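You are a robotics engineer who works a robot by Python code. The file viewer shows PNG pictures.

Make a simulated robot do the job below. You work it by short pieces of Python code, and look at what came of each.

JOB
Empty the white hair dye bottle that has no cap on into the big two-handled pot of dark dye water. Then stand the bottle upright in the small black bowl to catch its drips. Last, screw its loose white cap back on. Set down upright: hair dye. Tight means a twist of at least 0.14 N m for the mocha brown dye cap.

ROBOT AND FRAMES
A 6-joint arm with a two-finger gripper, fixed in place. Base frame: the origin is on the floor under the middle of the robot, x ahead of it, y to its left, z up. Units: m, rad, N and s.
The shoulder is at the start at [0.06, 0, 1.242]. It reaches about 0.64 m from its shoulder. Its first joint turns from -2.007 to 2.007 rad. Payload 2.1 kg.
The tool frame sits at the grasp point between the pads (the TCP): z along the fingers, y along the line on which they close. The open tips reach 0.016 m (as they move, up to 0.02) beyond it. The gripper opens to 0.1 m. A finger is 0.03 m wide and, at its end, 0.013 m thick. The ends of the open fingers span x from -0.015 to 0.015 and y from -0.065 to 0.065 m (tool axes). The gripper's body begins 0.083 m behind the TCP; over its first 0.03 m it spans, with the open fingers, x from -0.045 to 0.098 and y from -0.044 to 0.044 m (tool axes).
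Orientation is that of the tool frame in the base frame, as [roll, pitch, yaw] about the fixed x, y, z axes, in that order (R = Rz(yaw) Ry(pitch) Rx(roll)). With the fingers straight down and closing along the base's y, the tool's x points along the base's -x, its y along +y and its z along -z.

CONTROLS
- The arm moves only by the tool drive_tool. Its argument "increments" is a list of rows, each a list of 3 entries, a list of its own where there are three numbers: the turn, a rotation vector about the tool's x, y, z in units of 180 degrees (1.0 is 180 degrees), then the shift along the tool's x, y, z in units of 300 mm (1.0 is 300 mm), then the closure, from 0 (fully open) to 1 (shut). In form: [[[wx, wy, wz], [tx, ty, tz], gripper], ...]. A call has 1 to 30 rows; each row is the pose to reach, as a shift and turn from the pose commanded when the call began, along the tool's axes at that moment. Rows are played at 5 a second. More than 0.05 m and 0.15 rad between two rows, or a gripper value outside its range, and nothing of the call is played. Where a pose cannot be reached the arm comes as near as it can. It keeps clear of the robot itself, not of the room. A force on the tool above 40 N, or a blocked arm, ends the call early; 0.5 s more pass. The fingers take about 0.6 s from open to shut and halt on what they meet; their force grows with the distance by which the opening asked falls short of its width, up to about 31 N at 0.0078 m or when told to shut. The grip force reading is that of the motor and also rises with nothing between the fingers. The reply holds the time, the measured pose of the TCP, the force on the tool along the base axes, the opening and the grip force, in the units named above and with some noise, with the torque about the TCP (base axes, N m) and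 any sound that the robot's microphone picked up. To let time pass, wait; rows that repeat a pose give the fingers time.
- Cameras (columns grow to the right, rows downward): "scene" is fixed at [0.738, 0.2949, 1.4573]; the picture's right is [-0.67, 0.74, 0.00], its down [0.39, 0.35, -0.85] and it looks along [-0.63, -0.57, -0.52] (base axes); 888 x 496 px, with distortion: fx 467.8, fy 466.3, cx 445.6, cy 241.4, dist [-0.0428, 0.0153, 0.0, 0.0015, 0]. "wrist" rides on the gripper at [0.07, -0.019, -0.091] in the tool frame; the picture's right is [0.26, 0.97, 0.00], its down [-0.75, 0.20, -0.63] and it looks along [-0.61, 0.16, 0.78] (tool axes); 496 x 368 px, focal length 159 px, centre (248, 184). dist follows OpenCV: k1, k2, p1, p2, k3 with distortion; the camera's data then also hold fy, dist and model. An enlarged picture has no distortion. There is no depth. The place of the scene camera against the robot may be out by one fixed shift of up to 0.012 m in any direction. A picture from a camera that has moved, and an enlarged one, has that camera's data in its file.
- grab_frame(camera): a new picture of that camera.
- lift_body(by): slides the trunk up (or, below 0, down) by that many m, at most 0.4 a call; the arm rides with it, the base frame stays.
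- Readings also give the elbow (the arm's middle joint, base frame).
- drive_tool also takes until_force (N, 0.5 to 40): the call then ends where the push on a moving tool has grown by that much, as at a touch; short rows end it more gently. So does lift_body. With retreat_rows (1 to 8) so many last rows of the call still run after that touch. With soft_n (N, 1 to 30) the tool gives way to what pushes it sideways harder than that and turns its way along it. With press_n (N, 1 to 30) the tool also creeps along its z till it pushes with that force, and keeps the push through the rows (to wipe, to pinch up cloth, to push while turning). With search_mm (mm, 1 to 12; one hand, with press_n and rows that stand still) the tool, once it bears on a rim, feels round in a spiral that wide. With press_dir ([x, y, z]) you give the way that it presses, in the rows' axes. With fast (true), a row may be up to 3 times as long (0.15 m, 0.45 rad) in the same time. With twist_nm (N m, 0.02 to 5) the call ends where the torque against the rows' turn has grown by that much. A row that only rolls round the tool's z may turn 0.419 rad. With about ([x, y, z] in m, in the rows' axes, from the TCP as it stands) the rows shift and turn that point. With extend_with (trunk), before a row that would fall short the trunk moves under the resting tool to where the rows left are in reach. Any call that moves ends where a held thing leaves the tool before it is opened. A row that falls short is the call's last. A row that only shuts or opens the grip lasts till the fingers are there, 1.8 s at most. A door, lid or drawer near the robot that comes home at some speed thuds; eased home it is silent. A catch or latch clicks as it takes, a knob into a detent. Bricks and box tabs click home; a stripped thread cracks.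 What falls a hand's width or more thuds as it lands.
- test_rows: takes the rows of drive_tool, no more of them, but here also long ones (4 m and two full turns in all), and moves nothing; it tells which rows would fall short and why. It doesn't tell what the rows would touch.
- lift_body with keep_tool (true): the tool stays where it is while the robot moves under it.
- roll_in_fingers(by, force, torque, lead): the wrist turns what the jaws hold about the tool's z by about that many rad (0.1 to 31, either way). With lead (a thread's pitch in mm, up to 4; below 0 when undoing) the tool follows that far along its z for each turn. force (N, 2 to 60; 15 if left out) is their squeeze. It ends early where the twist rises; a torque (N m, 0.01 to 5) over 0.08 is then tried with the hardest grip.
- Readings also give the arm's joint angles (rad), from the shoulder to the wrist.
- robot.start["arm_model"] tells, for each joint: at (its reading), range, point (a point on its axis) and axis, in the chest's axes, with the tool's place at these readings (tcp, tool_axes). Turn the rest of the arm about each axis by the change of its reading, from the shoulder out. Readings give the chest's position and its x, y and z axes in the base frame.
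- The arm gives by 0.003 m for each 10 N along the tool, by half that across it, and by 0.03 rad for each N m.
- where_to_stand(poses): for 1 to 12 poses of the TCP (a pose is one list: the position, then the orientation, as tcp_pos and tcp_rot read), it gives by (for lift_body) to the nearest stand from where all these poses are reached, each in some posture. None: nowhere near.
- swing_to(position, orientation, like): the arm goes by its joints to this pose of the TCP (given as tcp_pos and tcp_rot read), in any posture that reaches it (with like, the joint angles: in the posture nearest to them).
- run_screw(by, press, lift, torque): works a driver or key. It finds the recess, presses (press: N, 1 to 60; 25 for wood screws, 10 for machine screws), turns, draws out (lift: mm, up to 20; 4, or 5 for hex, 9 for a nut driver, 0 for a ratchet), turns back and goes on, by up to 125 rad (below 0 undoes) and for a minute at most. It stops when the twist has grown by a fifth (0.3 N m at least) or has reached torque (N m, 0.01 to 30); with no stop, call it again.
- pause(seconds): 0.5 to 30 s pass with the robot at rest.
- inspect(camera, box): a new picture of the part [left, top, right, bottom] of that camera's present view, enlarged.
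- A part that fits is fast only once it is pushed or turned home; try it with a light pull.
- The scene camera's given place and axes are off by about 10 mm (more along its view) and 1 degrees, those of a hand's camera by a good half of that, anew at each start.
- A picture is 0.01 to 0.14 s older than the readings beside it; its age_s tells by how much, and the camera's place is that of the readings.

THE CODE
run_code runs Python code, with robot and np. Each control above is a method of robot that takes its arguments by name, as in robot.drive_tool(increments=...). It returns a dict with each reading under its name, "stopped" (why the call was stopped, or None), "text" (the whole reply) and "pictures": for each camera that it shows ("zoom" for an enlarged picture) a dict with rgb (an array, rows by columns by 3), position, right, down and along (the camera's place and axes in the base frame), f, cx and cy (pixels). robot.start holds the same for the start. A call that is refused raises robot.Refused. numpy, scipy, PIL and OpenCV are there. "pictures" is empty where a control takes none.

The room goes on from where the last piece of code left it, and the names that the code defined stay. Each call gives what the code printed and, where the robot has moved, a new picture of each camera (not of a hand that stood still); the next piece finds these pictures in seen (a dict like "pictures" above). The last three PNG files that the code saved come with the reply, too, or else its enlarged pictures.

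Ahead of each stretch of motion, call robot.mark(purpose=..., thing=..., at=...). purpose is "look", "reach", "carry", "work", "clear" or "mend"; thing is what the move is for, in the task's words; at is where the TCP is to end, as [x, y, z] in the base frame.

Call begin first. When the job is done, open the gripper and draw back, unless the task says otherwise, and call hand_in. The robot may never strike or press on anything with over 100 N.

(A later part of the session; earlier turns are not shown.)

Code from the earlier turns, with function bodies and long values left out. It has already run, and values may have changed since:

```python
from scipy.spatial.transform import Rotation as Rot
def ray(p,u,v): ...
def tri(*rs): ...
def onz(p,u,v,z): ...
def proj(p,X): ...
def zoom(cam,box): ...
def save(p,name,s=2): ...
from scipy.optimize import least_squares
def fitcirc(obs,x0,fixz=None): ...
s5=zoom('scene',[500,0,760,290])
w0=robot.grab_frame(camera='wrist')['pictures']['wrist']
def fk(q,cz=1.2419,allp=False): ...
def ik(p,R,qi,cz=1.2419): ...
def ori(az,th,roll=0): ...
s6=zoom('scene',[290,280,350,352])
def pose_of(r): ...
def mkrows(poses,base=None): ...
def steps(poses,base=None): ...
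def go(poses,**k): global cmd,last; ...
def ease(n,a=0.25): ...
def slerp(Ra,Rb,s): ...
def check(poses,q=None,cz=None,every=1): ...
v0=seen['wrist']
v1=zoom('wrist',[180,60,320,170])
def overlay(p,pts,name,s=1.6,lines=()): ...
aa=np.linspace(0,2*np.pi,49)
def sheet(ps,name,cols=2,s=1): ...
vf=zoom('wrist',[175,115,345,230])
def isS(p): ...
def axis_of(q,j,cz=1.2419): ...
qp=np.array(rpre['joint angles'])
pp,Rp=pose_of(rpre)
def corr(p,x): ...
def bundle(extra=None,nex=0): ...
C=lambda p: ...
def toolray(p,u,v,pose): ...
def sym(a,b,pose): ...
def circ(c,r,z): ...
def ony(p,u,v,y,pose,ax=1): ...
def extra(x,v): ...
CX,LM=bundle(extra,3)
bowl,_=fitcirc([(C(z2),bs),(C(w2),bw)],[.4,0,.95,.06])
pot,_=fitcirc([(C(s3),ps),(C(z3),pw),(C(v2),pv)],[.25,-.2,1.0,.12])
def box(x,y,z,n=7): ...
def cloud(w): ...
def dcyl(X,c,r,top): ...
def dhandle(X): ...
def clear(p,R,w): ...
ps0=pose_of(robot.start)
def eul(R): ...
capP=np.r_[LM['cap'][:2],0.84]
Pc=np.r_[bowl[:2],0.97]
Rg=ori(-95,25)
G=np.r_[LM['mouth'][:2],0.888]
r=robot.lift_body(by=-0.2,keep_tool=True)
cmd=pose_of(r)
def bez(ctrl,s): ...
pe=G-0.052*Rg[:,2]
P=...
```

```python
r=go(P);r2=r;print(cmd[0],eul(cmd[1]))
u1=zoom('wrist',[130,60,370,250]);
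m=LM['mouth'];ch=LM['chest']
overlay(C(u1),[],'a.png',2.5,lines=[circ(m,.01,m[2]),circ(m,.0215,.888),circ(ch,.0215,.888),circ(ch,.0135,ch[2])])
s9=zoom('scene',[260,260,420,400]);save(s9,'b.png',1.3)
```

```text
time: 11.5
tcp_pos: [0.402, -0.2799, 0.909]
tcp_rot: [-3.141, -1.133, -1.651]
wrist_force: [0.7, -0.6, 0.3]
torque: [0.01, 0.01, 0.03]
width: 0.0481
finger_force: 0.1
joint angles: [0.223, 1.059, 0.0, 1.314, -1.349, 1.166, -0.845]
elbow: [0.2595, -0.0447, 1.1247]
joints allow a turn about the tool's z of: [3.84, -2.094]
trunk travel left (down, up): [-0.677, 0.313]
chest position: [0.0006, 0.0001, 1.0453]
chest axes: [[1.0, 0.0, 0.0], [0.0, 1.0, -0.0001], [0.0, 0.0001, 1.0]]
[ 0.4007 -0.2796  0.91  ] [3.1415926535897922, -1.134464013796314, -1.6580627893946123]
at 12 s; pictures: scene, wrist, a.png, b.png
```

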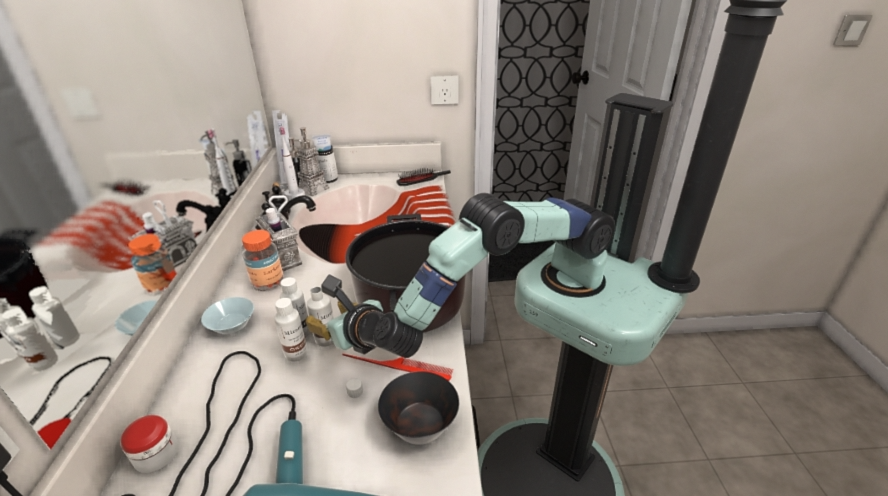

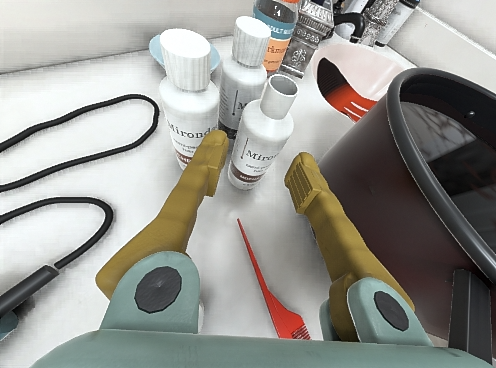

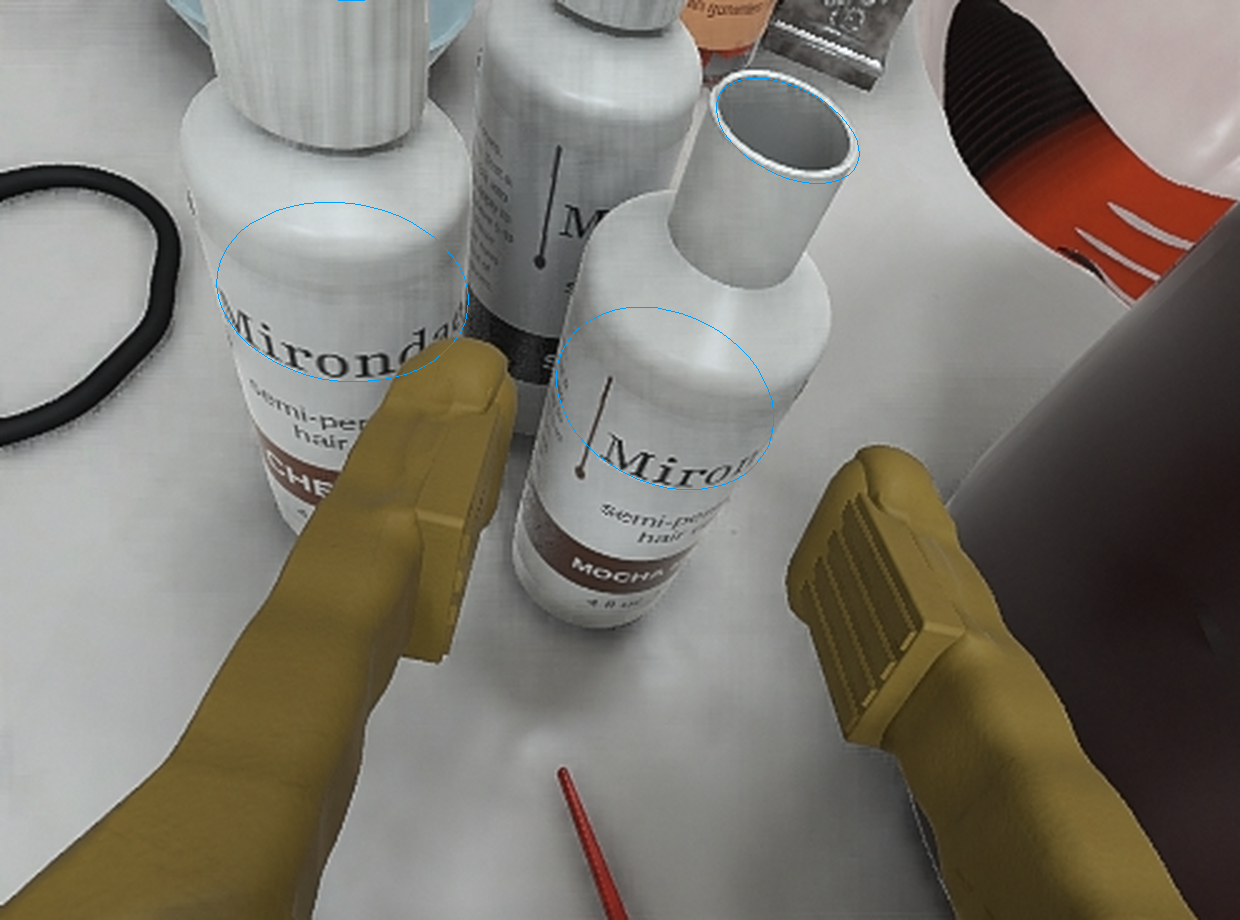

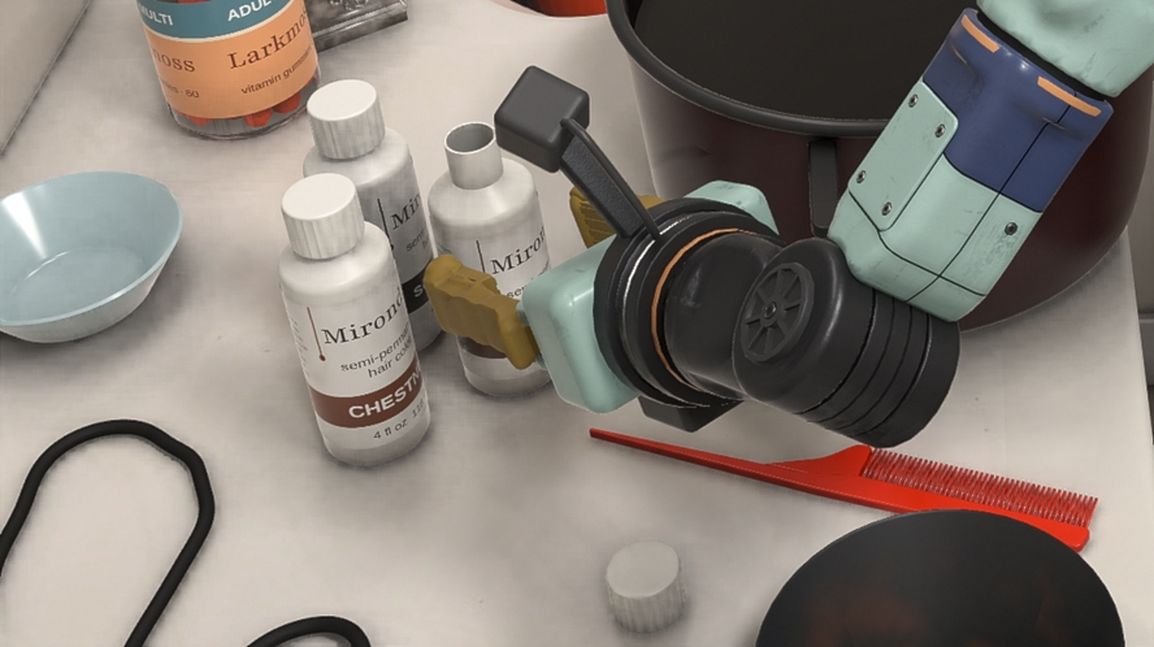

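```python
p2=pose_of(r2)
print('rear',sym((u1,464/2.5,520/2.5),(u1,921/2.5,622/2.5),p2),'front',sym((u1,499/2.5,404/2.5),(u1,862/2.5,495/2.5),p2))
print('outer',[ony(u1,u/2.5,v/2.5,0.012,p2,0)[1:] for u,v in[(397,372),(375,410),(345,465),(310,525)]])
mm=onz(C(u1),785/2.5,124/2.5,m[2]);print(mm,m)
for n in('mouth','chest','black'): print(n,p2[1].T@(np.r_[LM[n][:2],0.888]-p2[0]))
# silhouettes -> circle fit
def silfit(p,pts,x0,r=None):
    def f(x):
        out=[]
        for pic,u,v in pts:
            o,d=ray(C(pic),u,v);n=np.array([-d[1],d[0]]);n/=np.linalg.norm(n);out.append(abs(n@(x[:2]-o[:2]))-(r or x[2]))
        return out
    s=least_squares(f,x0);return s.x,s.fun
print(silfit(None,[(u1,553/2.5,358/2.5),(u1,765/2.5,450/2.5),(s6,605/1.6,470/1.6),(s6,862/1.6,420/1.6),(v1,477/2.5,655/2.5),(v1,697/2.5,715/2.5)],[m[0],m[1],.0215]))
print(silfit(None,[(u1,218/2.5,305/2.5),(u1,468/2.5,300/2.5),(s6,252/1.6,620/1.6),(s6,518/1.6,560/1.6),(v1,245/2.5,450/2.5),(v1,477/2.5,450/2.5)],[ch[0],ch[1],.0215]))
```

```text
rear (array([ 0.0074,  0.0283, -0.0147]), [0.0001, 0.0001]) front (array([0.0083, 0.0278, 0.0138]), [0.0002, 0.0002])
outer [array([-0.0411,  0.0086]), array([-0.0412, -0.0028]), array([-0.0412, -0.016 ]), array([-0.0414, -0.0274])]
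[ 0.3971 -0.3274  0.9406] [ 0.3966 -0.3265  0.9406]
mouth [0.0009 0.0017 0.0514]
chest [ 0.0033 -0.0595  0.0565]
black [ 0.0239 -0.0242  0.1006]
(array([ 0.3966, -0.3275,  0.0217]), array([ 0.0009, -0.0001, -0.0006,  0.0001, -0.0004,  0.0001]))
(array([ 0.4573, -0.3372,  0.0214]), array([ 0.0003,  0.0001, -0.0004, -0.0005,  0.0001,  0.0004]))
at 12 s; pictures: none, as the robot has not moved
```

```python
G=np.array([0.3967,-0.3272,0.888])
Gt=G+0.002*Rg[:,1]+0.004*Rg[:,2]
pm=Gt-0.032*Rg[:,2]
P=[(bez([cmd[0],pm-0.012*Rg[:,2],pm],s),Rg,0.55) for s in np.arange(1,6)/5]
r=go(P,until_force=4)
pq=pose_of(r);print('err tool',Rg.T@(pq[0]-cmd[0]))
print('bottle',pq[1].T@(G-pq[0]),'chest',pq[1].T@(np.r_[ch[:2],.888]-pq[0]))
u2=zoom('wrist',[130,60,370,250])
overlay(C(u2),[],'a.png',2.5,lines=[circ(G,.01,m[2]),circ(G,.0217,.888),circ(ch,.0217,.888)])
```

```text
time: 12.9
tcp_pos: [0.397, -0.3018, 0.8976]
tcp_rot: [3.14, -1.133, -1.651]
wrist_force: [0.0, -0.4, -0.1]
torque: [-0.02, 0.0, -0.01]
width: 0.0446
finger_force: 0.0
joint angles: [0.284, 1.1, 0.0, 1.285, -1.393, 1.124, -0.845]
elbow: [0.2614, -0.0565, 1.1182]
joints allow a turn about the tool's z of: [3.84, -2.094]
trunk travel left (down, up): [-0.677, 0.313]
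chest position: [0.0006, 0.0, 1.0453]
chest axes: [[1.0, 0.0, 0.0], [0.0, 1.0, 0.0], [0.0, 0.0, 1.0]]
err tool [-0.002  -0.0001  0.001 ]
bottle [ 0.002  -0.0018  0.027 ] chest [ 0.0042 -0.0628  0.0314]
at 13 s; pictures: scene, wrist, a.png
```

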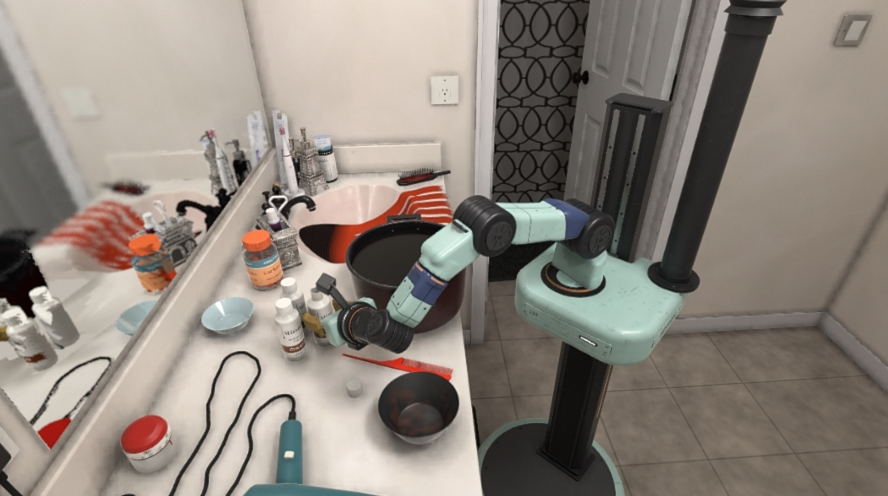

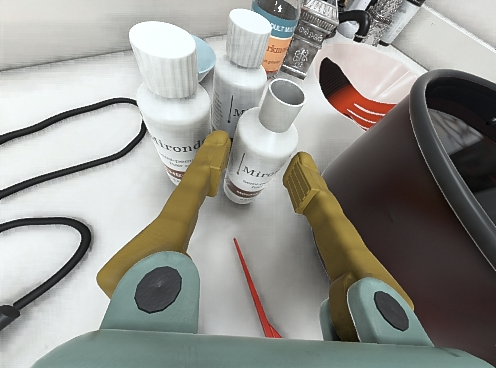

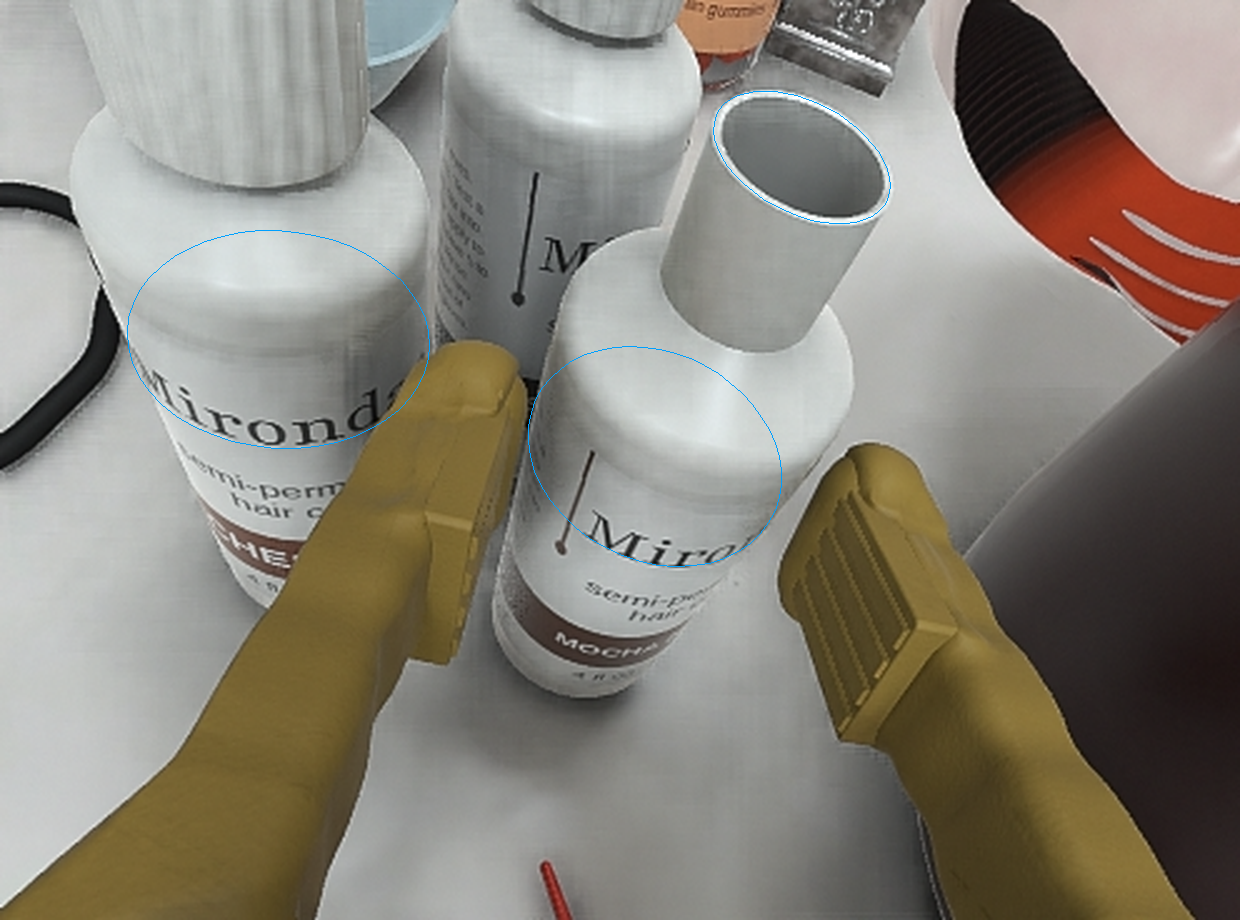

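```python
Ge=Gt-0.001*Rg[:,2]
P=[(cmd[0]+s*(Ge-cmd[0]),Rg,0.55) for s in np.arange(1,7)/6]
r=go(P,until_force=4)
if not r['stopped']:
    u3=zoom('wrist',[130,60,370,250])
    overlay(C(u3),[],'a.png',2,lines=[circ(G,.01,m[2]),circ(G,.0217,.888),circ(ch,.0217,.888)])
    Gc=Ge-0.0012*Rg[:,1]
    r=go([(Ge,Rg,0.60),(Gc,Rg,0.65),(Gc,Rg,0.65),(Gc,Rg,0.65)]);rg=r
    u4=zoom('wrist',[130,60,370,250])
    overlay(C(u4),[],'b.png',2,lines=[circ(G,.01,m[2]),circ(G,.0217,.888),circ(ch,.0217,.888)])
```

```text
time: 14.5
tcp_pos: [0.3948, -0.3303, 0.8871]
tcp_rot: [-3.141, -1.132, -1.652]
wrist_force: [-0.3, -0.3, 0.5]
torque: [0.02, -0.02, -0.01]
width: 0.0446
finger_force: 0.0
joint angles: [0.356, 1.173, 0.0, 1.192, -1.431, 1.077, -0.874]
elbow: [0.2603, -0.0747, 1.1042]
joints allow a turn about the tool's z of: [3.84, -2.094]
trunk travel left (down, up): [-0.677, 0.313]
chest position: [0.0007, -0.0001, 1.0453]
chest axes: [[1.0, 0.0, -0.0001], [0.0, 1.0, 0.0001], [0.0001, -0.0001, 1.0]]
time: 15.8
tcp_pos: [0.3964, -0.3304, 0.8854]
tcp_rot: [3.141, -1.132, -1.652]
wrist_force: [-1.3, 0.3, 0.4]
mean force: [-0.54, -0.58, 0.07]
torque: [-0.01, -0.02, -0.03]
width: 0.0366
finger_force: 3.8
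joint angles: [0.356, 1.18, 0.0, 1.175, -1.426, 1.079, -0.885]
elbow: [0.2572, -0.0701, 1.1039]
joints allow a turn about the tool's z of: [3.84, -2.094]
trunk travel left (down, up): [-0.677, 0.313]
chest position: [0.0006, 0.0, 1.0453]
chest axes: [[1.0, 0.0, 0.0], [0.0, 1.0, 0.0], [0.0, 0.0, 1.0]]
at 16 s; pictures: scene, wrist, a.png, b.png
```

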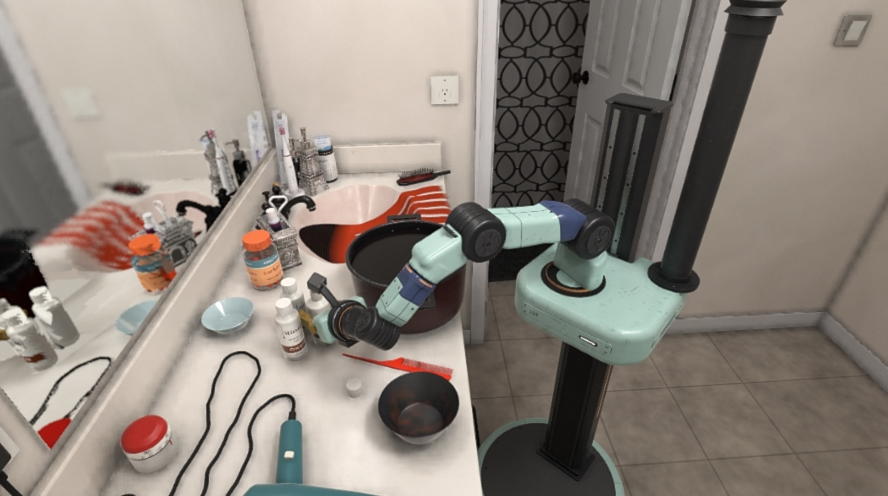

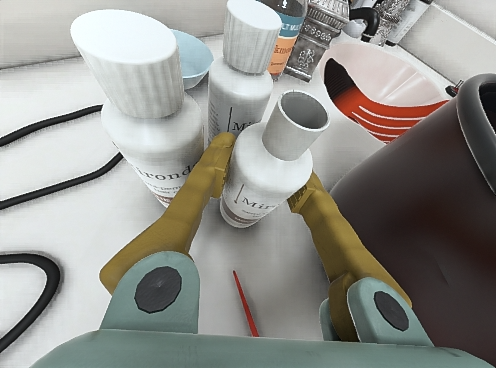

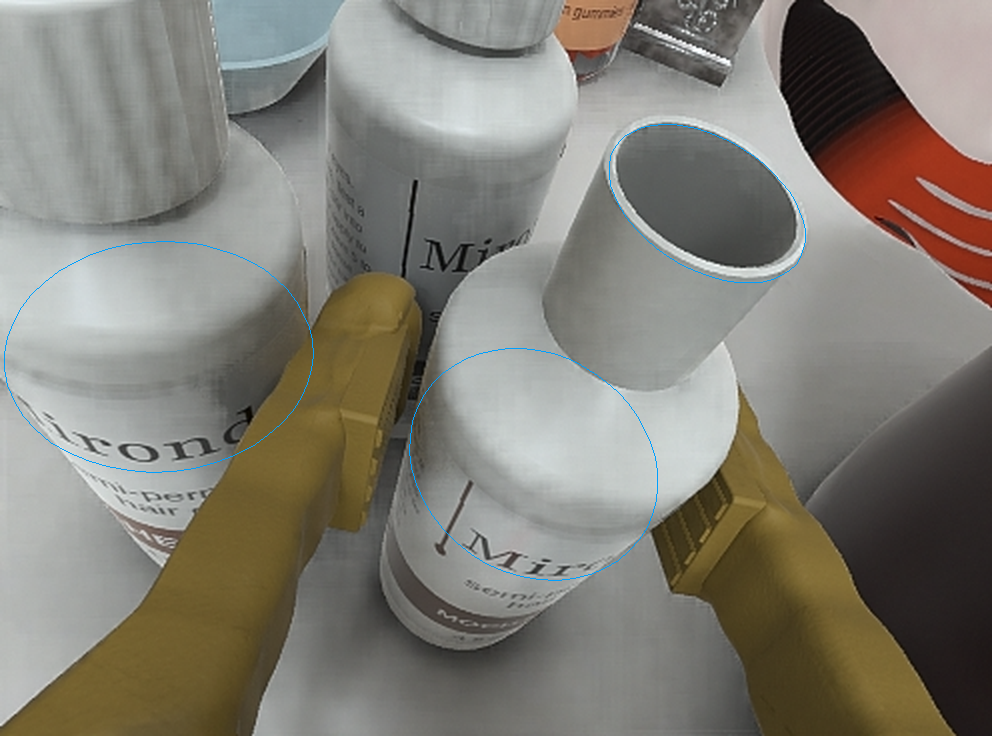

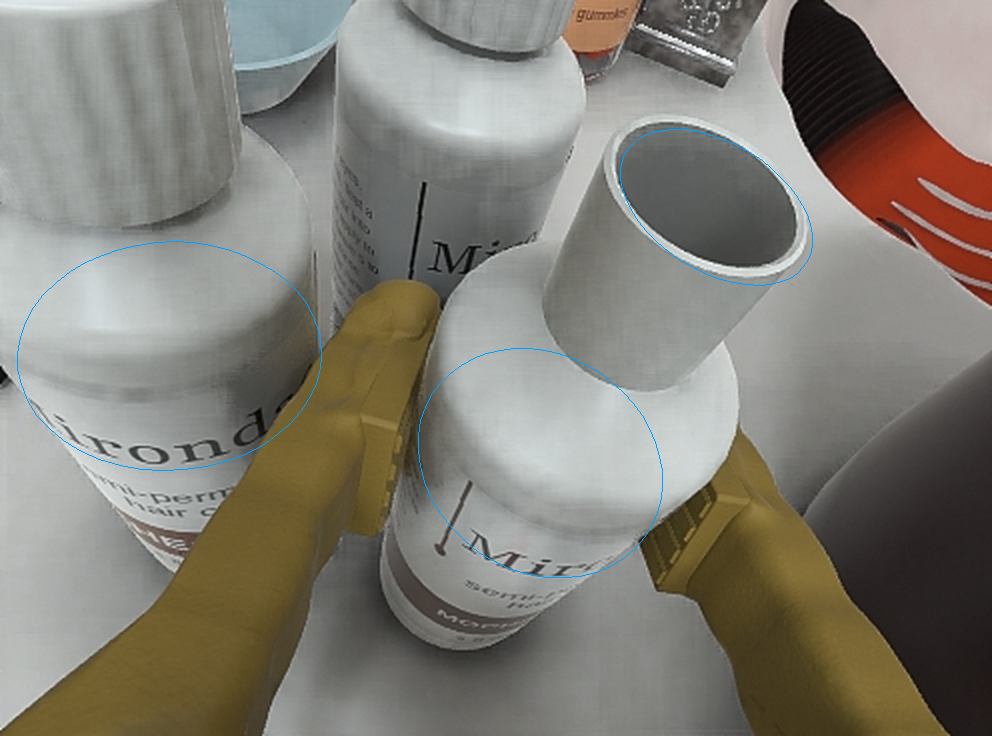

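```python
r=go([(Gc,Rg,0.705),(Gc,Rg,0.705)]);rg=r
pg=pose_of(rg)
Mt=pg[1].T@(np.r_[G[:2],m[2]]-pg[0]);bt=pg[1].T@np.array([0,0,1.]);print(Mt,bt)
e1=np.cross(bt,[0,1,0]);e2=np.cross(bt,e1)
BC=np.array([Mt-h*bt+r_*(np.cos(a)*e1+np.sin(a)*e2) for h,r_ in[(0,.01),(.028,.0217),(.05,.0217),(.07,.0217),(.085,.0217),(.1,.0217),(.11,.0217),(.122,.0217)] for a in aa[::2]])
def bclear(p,R):
    X=BC@R.T+p
    return np.round(1000*np.array([dcyl(X,pot,0.124,0.951),dhandle(X),dcyl(X,LM['chest'],.0215,.944),dcyl(X,LM['black'],.0215,.944)])).astype(int)
def tilt(R): return round(float(np.degrees(np.arccos(np.clip((R@bt)[2],-1,1)))))
from scipy.interpolate import PchipInterpolator as PC
M0=Gc+Rg@Mt
# key: row, mouth xyz, az, th, roll
K=np.array([[0,*M0,-95,25,0],[2,M0[0]-.002,M0[1]+.002,M0[2]+.014,-95,25,0],[5,M0[0]-.006,M0[1]+.005,M0[2]+.08,-95,25,0],[8,.372,-.318,1.085,-97,25,0],[11,.315,-.31,1.10,-101,25,6],[14,.258,-.302,1.095,-105,25,24],[17,.232,-.298,1.078,-107,25,44],
 [23,.228,-.298,1.052,-108,24,66],[31,.226,-.298,1.022,-108,21,88],[40,.222,-.298,1.005,-108,16,110],[47,.218,-.298,1.007,-109,7,135],[54,.212,-.298,1.026,-110,-6,165],[56,.211,-.298,1.03,-110,-8,169]])
pc=PC(K[:,0],K[:,1:])
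def kp(k,g=0.705):
    R=ori(*k[3:]);return (k[:3]-R@Mt,R,g)
PP=[kp(pc(i)) for i in range(1,57)]
print(steps(PP))
for i,(p,R,g) in enumerate(PP):
    if i%2==0: print(i+1,p,tilt(R),clear(p,R,0.04)[:4],bclear(p,R))
check(PP,every=5)
print(robot.test_rows(increments=mkrows(PP[1::2]))['text'])
u5=zoom('wrist',[130,60,370,250])
overlay(C(u5),[],'b.png',2,lines=[circ(G,.01,m[2]),circ(G,.0217,.888),circ(ch,.0217,.888)])
```

```text
time: 17.1
tcp_pos: [0.3964, -0.3304, 0.8853]
tcp_rot: [-3.141, -1.132, -1.652]
wrist_force: [-0.8, -0.4, 0.7]
mean force: [-0.03, -0.1, 0.15]
torque: [-0.03, 0.0, 0.0]
width: 0.0365
finger_force: 25.6
joint angles: [0.356, 1.18, 0.0, 1.176, -1.426, 1.079, -0.883]
elbow: [0.2572, -0.0701, 1.1039]
joints allow a turn about the tool's z of: [3.84, -2.094]
trunk travel left (down, up): [-0.677, 0.313]
chest position: [0.0006, 0.0, 1.0453]
chest axes: [[1.0, 0.0, 0.0], [0.0, 1.0, 0.0], [0.0, 0.0, 1.0]]
[ 0.0487 -0.0001 -0.0264] [ 0.9053 -0.0003 -0.4249]
(np.float64(0.0248), 0.1303)
1 [ 0.3947 -0.3288  0.8914] 0 [24 24  4  7] [ 49 110  20  18]
3 [ 0.3926 -0.3269  0.9176] 0 [22 21  8 10] [ 46 106  23  21]
5 [ 0.3897 -0.3248  0.9667] 0 [26 51 31 36] [ 43 103  26  24]
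7 [ 0.3798 -0.3227  1.0146] 0 [49 82 80 80] [33 96 36 31]
9 [ 0.3576 -0.3192  1.0372] 1 [ 65  96 109 105] [22 87 63 53]
11 [ 0.3193 -0.3144  1.0449] 5 [ 70  98 139 126] [25 78 97 81]
13 [ 0.2867 -0.3118  1.0441] 16 [ 64  95 165 146] [ 23  79 119  99]
15 [ 0.2686 -0.313   1.0415] 28 [ 56  93 183 160] [ 22  87 127 105]
17 [ 0.2616 -0.3166  1.0351] 40 [ 46  89 190 166] [ 19  96 127 104]
19 [ 0.2633 -0.3206  1.0307] 47 [ 40  82 185 165] [ 19 105 123  99]
21 [ 0.2645 -0.324   1.0267] 54 [ 36  77 179 161] [ 19 110 120  95]
23 [ 0.2653 -0.327   1.0231] 59 [ 32  73 172 156] [ 20 114 118  92]
25 [ 0.2658 -0.3296  1.0194] 65 [ 28  68 167 150] [ 21 116 117  88]
27 [ 0.2659 -0.332   1.0156] 70 [ 25  63 163 144] [ 24 116 116  85]
29 [ 0.2656 -0.3341  1.0125] 75 [ 22  60 159 140] [ 27 116 117  84]
31 [ 0.2649 -0.3359  1.0109] 80 [ 22  59 158 138] [ 30 115 119  85]
33 [ 0.2636 -0.3374  1.01  ] 84 [ 21  60 158 136] [ 34 114 123  87]
35 [ 0.262  -0.3386  1.0091] 88 [ 19  59 158 135] [ 36 114 127  90]
37 [ 0.2601 -0.3396  1.0092] 93 [ 19  58 156 135] [ 37 114 132  94]
39 [ 0.2577 -0.3404  1.0115] 98 [ 21  59 157 136] [ 37 115 139 101]
41 [ 0.2547 -0.3408  1.0165] 103 [ 26  60 159 140] [ 40 118 149 112]
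43 [ 0.2508 -0.3408  1.0231] 110 [ 33  61 162 145] [ 44 122 162 126]
45 [ 0.2461 -0.3399  1.0305] 118 [ 38  63 167 152] [ 46 125 177 143]
47 [ 0.2407 -0.338   1.0379] 126 [ 30  60 173 161] [ 48 126 191 160]
49 [ 0.234  -0.3346  1.0481] 135 [ 25  52 183 173] [ 52 130 204 176]
51 [ 0.2262 -0.3296  1.0606] 145 [ 21  47 192 183] [ 60 135 214 189]
53 [ 0.2192 -0.3244  1.0716] 153 [ 18  46 202 194] [ 68 140 223 198]
55 [ 0.2146 -0.3208  1.0785] 158 [ 17  46 209 201] [ 73 143 229 204]
0 [ 0.395 -0.329  0.891] [ 0.35  1.15  1.2  -1.42  1.08 -0.88] 0.0 wrist [ 0.412 -0.13   0.984]
5 [ 0.386 -0.324  0.991] [ 0.35  0.83  1.32 -1.32  1.13 -1.1 ] 0.0 wrist [ 0.404 -0.125  1.084]
10 [ 0.319 -0.314  1.045] [ 0.38  0.52  1.62 -1.28  1.19 -1.  ] 0.0 wrist [ 0.357 -0.119  1.138]
15 [ 0.263 -0.315  1.038] [ 0.44  0.4   1.85 -1.31  1.19 -0.31] 0.0 wrist [ 0.32  -0.123  1.131]
20 [ 0.264 -0.324  1.027] [ 0.46  0.47  1.81 -1.33  1.19  0.1 ] 0.0 wrist [ 0.326 -0.133  1.118]
25 [ 0.266 -0.331  1.017] [ 0.48  0.52  1.81 -1.37  1.18  0.42] 0.0 wrist [ 0.328 -0.138  1.104]
30 [ 0.265 -0.336  1.011] [ 0.48  0.56  1.82 -1.42  1.2   0.71] 0.0 wrist [ 0.328 -0.141  1.09 ]
35 [ 0.261 -0.339  1.009] [ 0.49  0.58  1.84 -1.48  1.22  0.98] 0.0 wrist [ 0.325 -0.141  1.079]
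40 [ 0.255 -0.341  1.017] [ 0.49  0.58  1.88 -1.54  1.26  1.26] 0.0 wrist [ 0.32  -0.139  1.074]
45 [ 0.243 -0.339  1.034] [ 0.48  0.57  1.94 -1.61  1.36  1.65] 0.0 wrist [ 0.314 -0.133  1.067]
50 [ 0.226 -0.33   1.061] [ 0.47  0.56  2.05 -1.69  1.52  2.14] 0.0 wrist [ 0.3   -0.123  1.058]
55 [ 0.213 -0.32   1.081] [ 0.47  0.54  2.14 -1.74  1.64  2.49] 0.0 wrist [ 0.288 -0.115  1.05 ]
every row is in reach
at 17 s; pictures: scene, wrist, b.png
```

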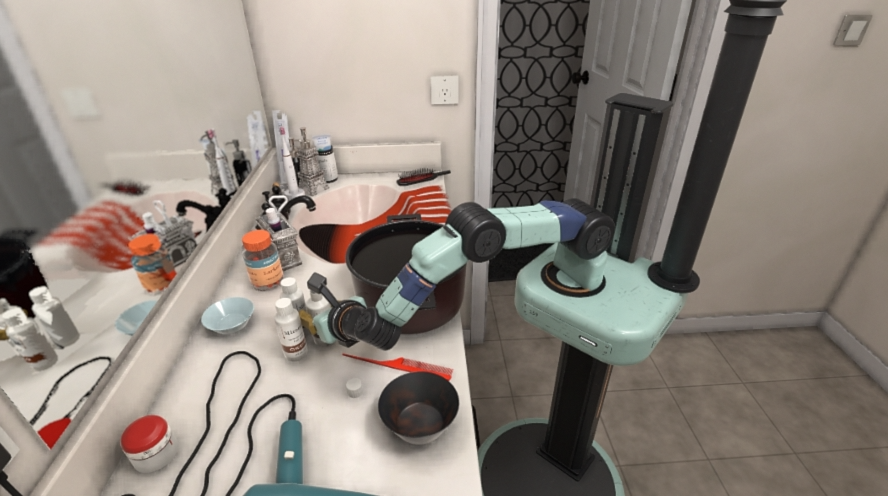

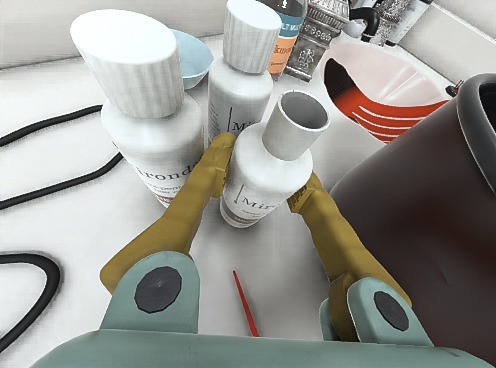

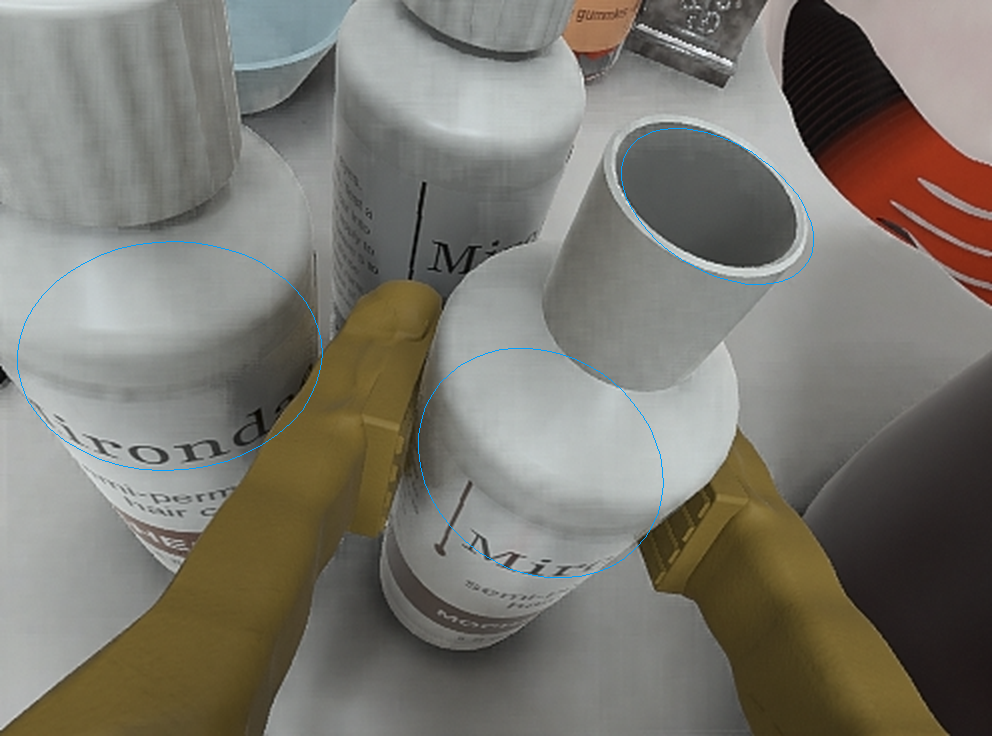

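```python
robot.mark(purpose='carry',thing='white hair dye bottle',at=PP[14][0].tolist())
r=go(PP[:15])
rw=robot.pause(seconds=1.0);print(rw['text'])
s10=zoom('scene',[280,170,480,360]);save(s10,'a.png',1.3)
```

```text
time: 20.5
tcp_pos: [0.2696, -0.3142, 1.0418]
tcp_rot: [-2.309, -0.889, -2.8]
wrist_force: [-0.4, 0.2, -2.0]
torque: [0.01, 0.01, -0.03]
width: 0.0365
finger_force: 25.8
joint angles: [0.435, 0.4, 0.0, 1.836, -1.304, 1.185, -0.454]
elbow: [0.1624, -0.0472, 1.2351]
joints allow a turn about the tool's z of: [3.491, -2.443]
trunk travel left (down, up): [-0.677, 0.313]
chest position: [0.0006, 0.0, 1.0453]
chest axes: [[1.0, 0.0, 0.0], [0.0, 1.0, 0.0], [0.0, 0.0, 1.0]]
time: 21.5
tcp_pos: [0.2699, -0.3143, 1.0418]
tcp_rot: [-2.31, -0.89, -2.797]
wrist_force: [-0.4, -1.3, -1.0]
mean force: [0.3, -0.05, -1.17]
torque: [-0.01, 0.03, 0.0]
width: 0.0365
finger_force: 25.7
joint angles: [0.435, 0.4, 0.0, 1.834, -1.304, 1.185, -0.456]
elbow: [0.1624, -0.0472, 1.2351]
trunk travel left (down, up): [-0.677, 0.313]
chest position: [0.0007, 0.0, 1.0453]
chest axes: [[1.0, 0.0, -0.0001], [0.0, 1.0, 0.0001], [0.0001, -0.0001, 1.0]]
at 21 s; pictures: scene, wrist, a.png
```

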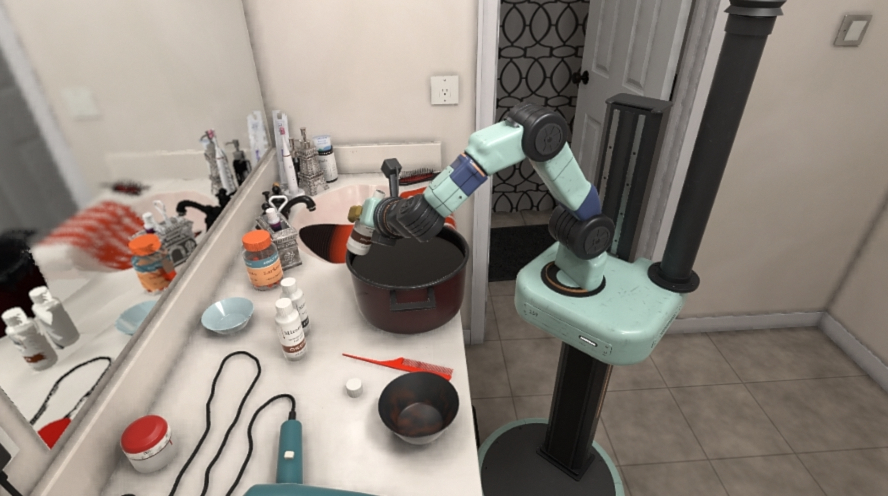

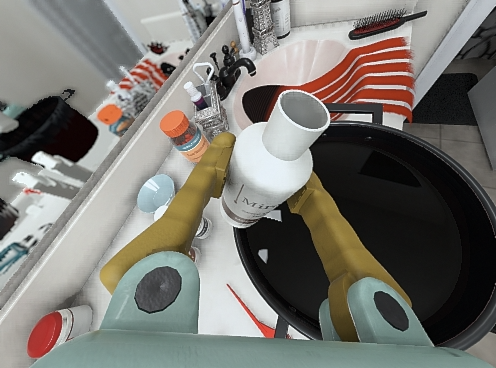

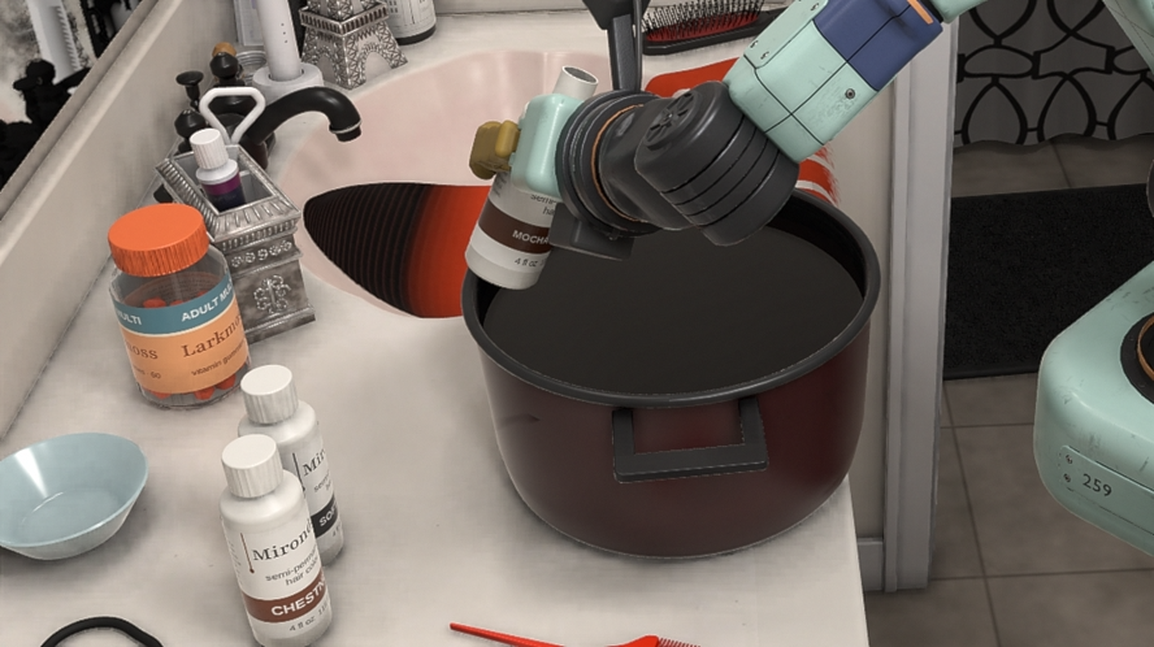

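```python
robot.mark(purpose='work',thing='pour the hair dye into the big two-handled pot',at=PP[-1][0].tolist())
r=go(PP[15:38])
for k,p_ in r['pictures'].items(): save(p_,k+'.png',2 if k=='wrist' else 1)
s10=zoom('scene',[320,200,480,330]);save({'rgb':(255*(s10['rgb']/255.)**0.65).astype(np.uint8)},'a.png',1.3)
```

```text
time: 26.4
tcp_pos: [0.2602, -0.3401, 1.008]
tcp_rot: [-1.884, 0.245, 2.758]
wrist_force: [0.0, -0.9, -0.5]
torque: [-0.05, 0.04, 0.01]
width: 0.0365
finger_force: 25.4
joint angles: [0.494, 0.588, 0.0, 1.861, -1.511, 1.218, 1.094]
elbow: [0.1905, -0.069, 1.2072]
joints allow a turn about the tool's z of: [1.92, -4.014]
trunk travel left (down, up): [-0.677, 0.313]
chest position: [0.0006, -0.0001, 1.0453]
chest axes: [[1.0, 0.0, 0.0], [0.0, 1.0, 0.0001], [0.0, -0.0001, 1.0]]
at 26 s; pictures: scene, wrist, a.png
```

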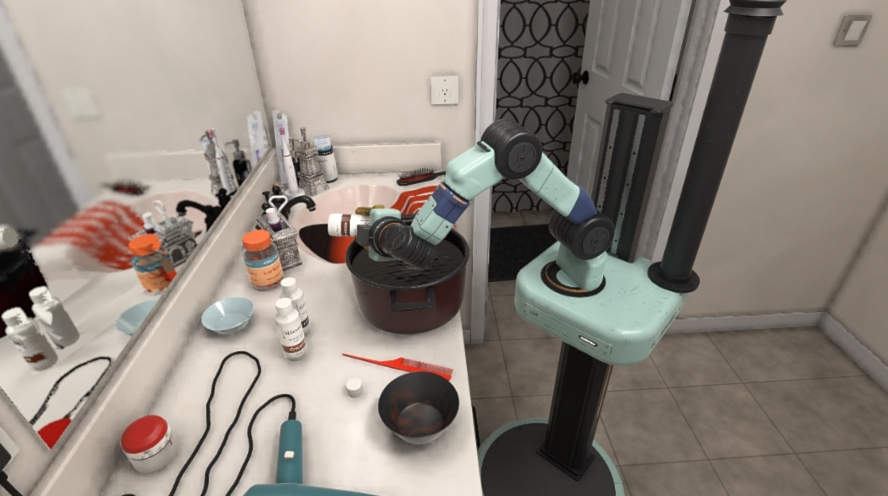

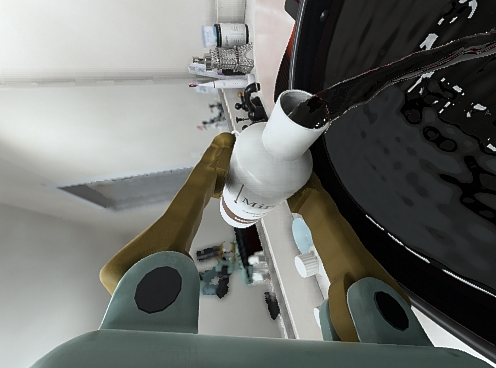

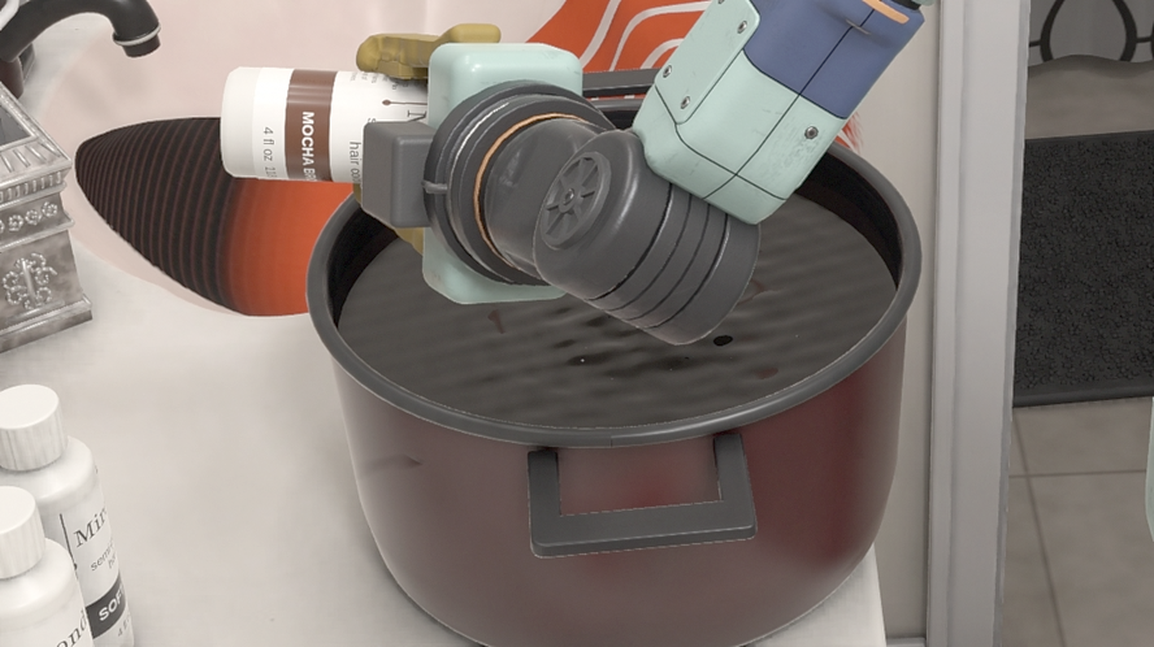

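```python
r=go(PP[38:])
fr=[robot.grab_frame(camera='wrist')['pictures']['wrist']]
for i in range(3):
    rw=robot.pause(seconds=1.2);print(rw['mean force'],rw['time']);fr.append(robot.grab_frame(camera='wrist')['pictures']['wrist'])
sheet(fr,'b.png',2,1.2)
s10=zoom('scene',[320,160,480,330]);save({'rgb':(255*(s10['rgb']/255.)**0.65).astype(np.uint8)},'a.png',1.3)
```

```text
time: 34.1
tcp_pos: [0.2136, -0.3205, 1.0795]
tcp_rot: [-0.923, 1.328, -2.851]
wrist_force: [-0.4, -0.1, 0.7]
torque: [0.02, -0.01, 0.01]
width: 0.0365
finger_force: 18.7
joint angles: [0.471, 0.546, 0.0, 2.14, -1.749, 1.644, 2.496]
elbow: [0.1823, -0.0619, 1.2175]
joints allow a turn about the tool's z of: [0.524, -5.411]
trunk travel left (down, up): [-0.677, 0.313]
chest position: [0.0007, 0.0, 1.0453]
chest axes: [[1.0, 0.0, -0.0001], [0.0, 1.0, 0.0], [0.0001, 0.0, 1.0]]
[-0.06, -0.03, -0.28] 35.4
[0.0, 0.04, -0.16] 36.7
[-0.02, -0.2, 0.03] 38.1
at 38 s; pictures: scene, wrist, b.png, a.png
```

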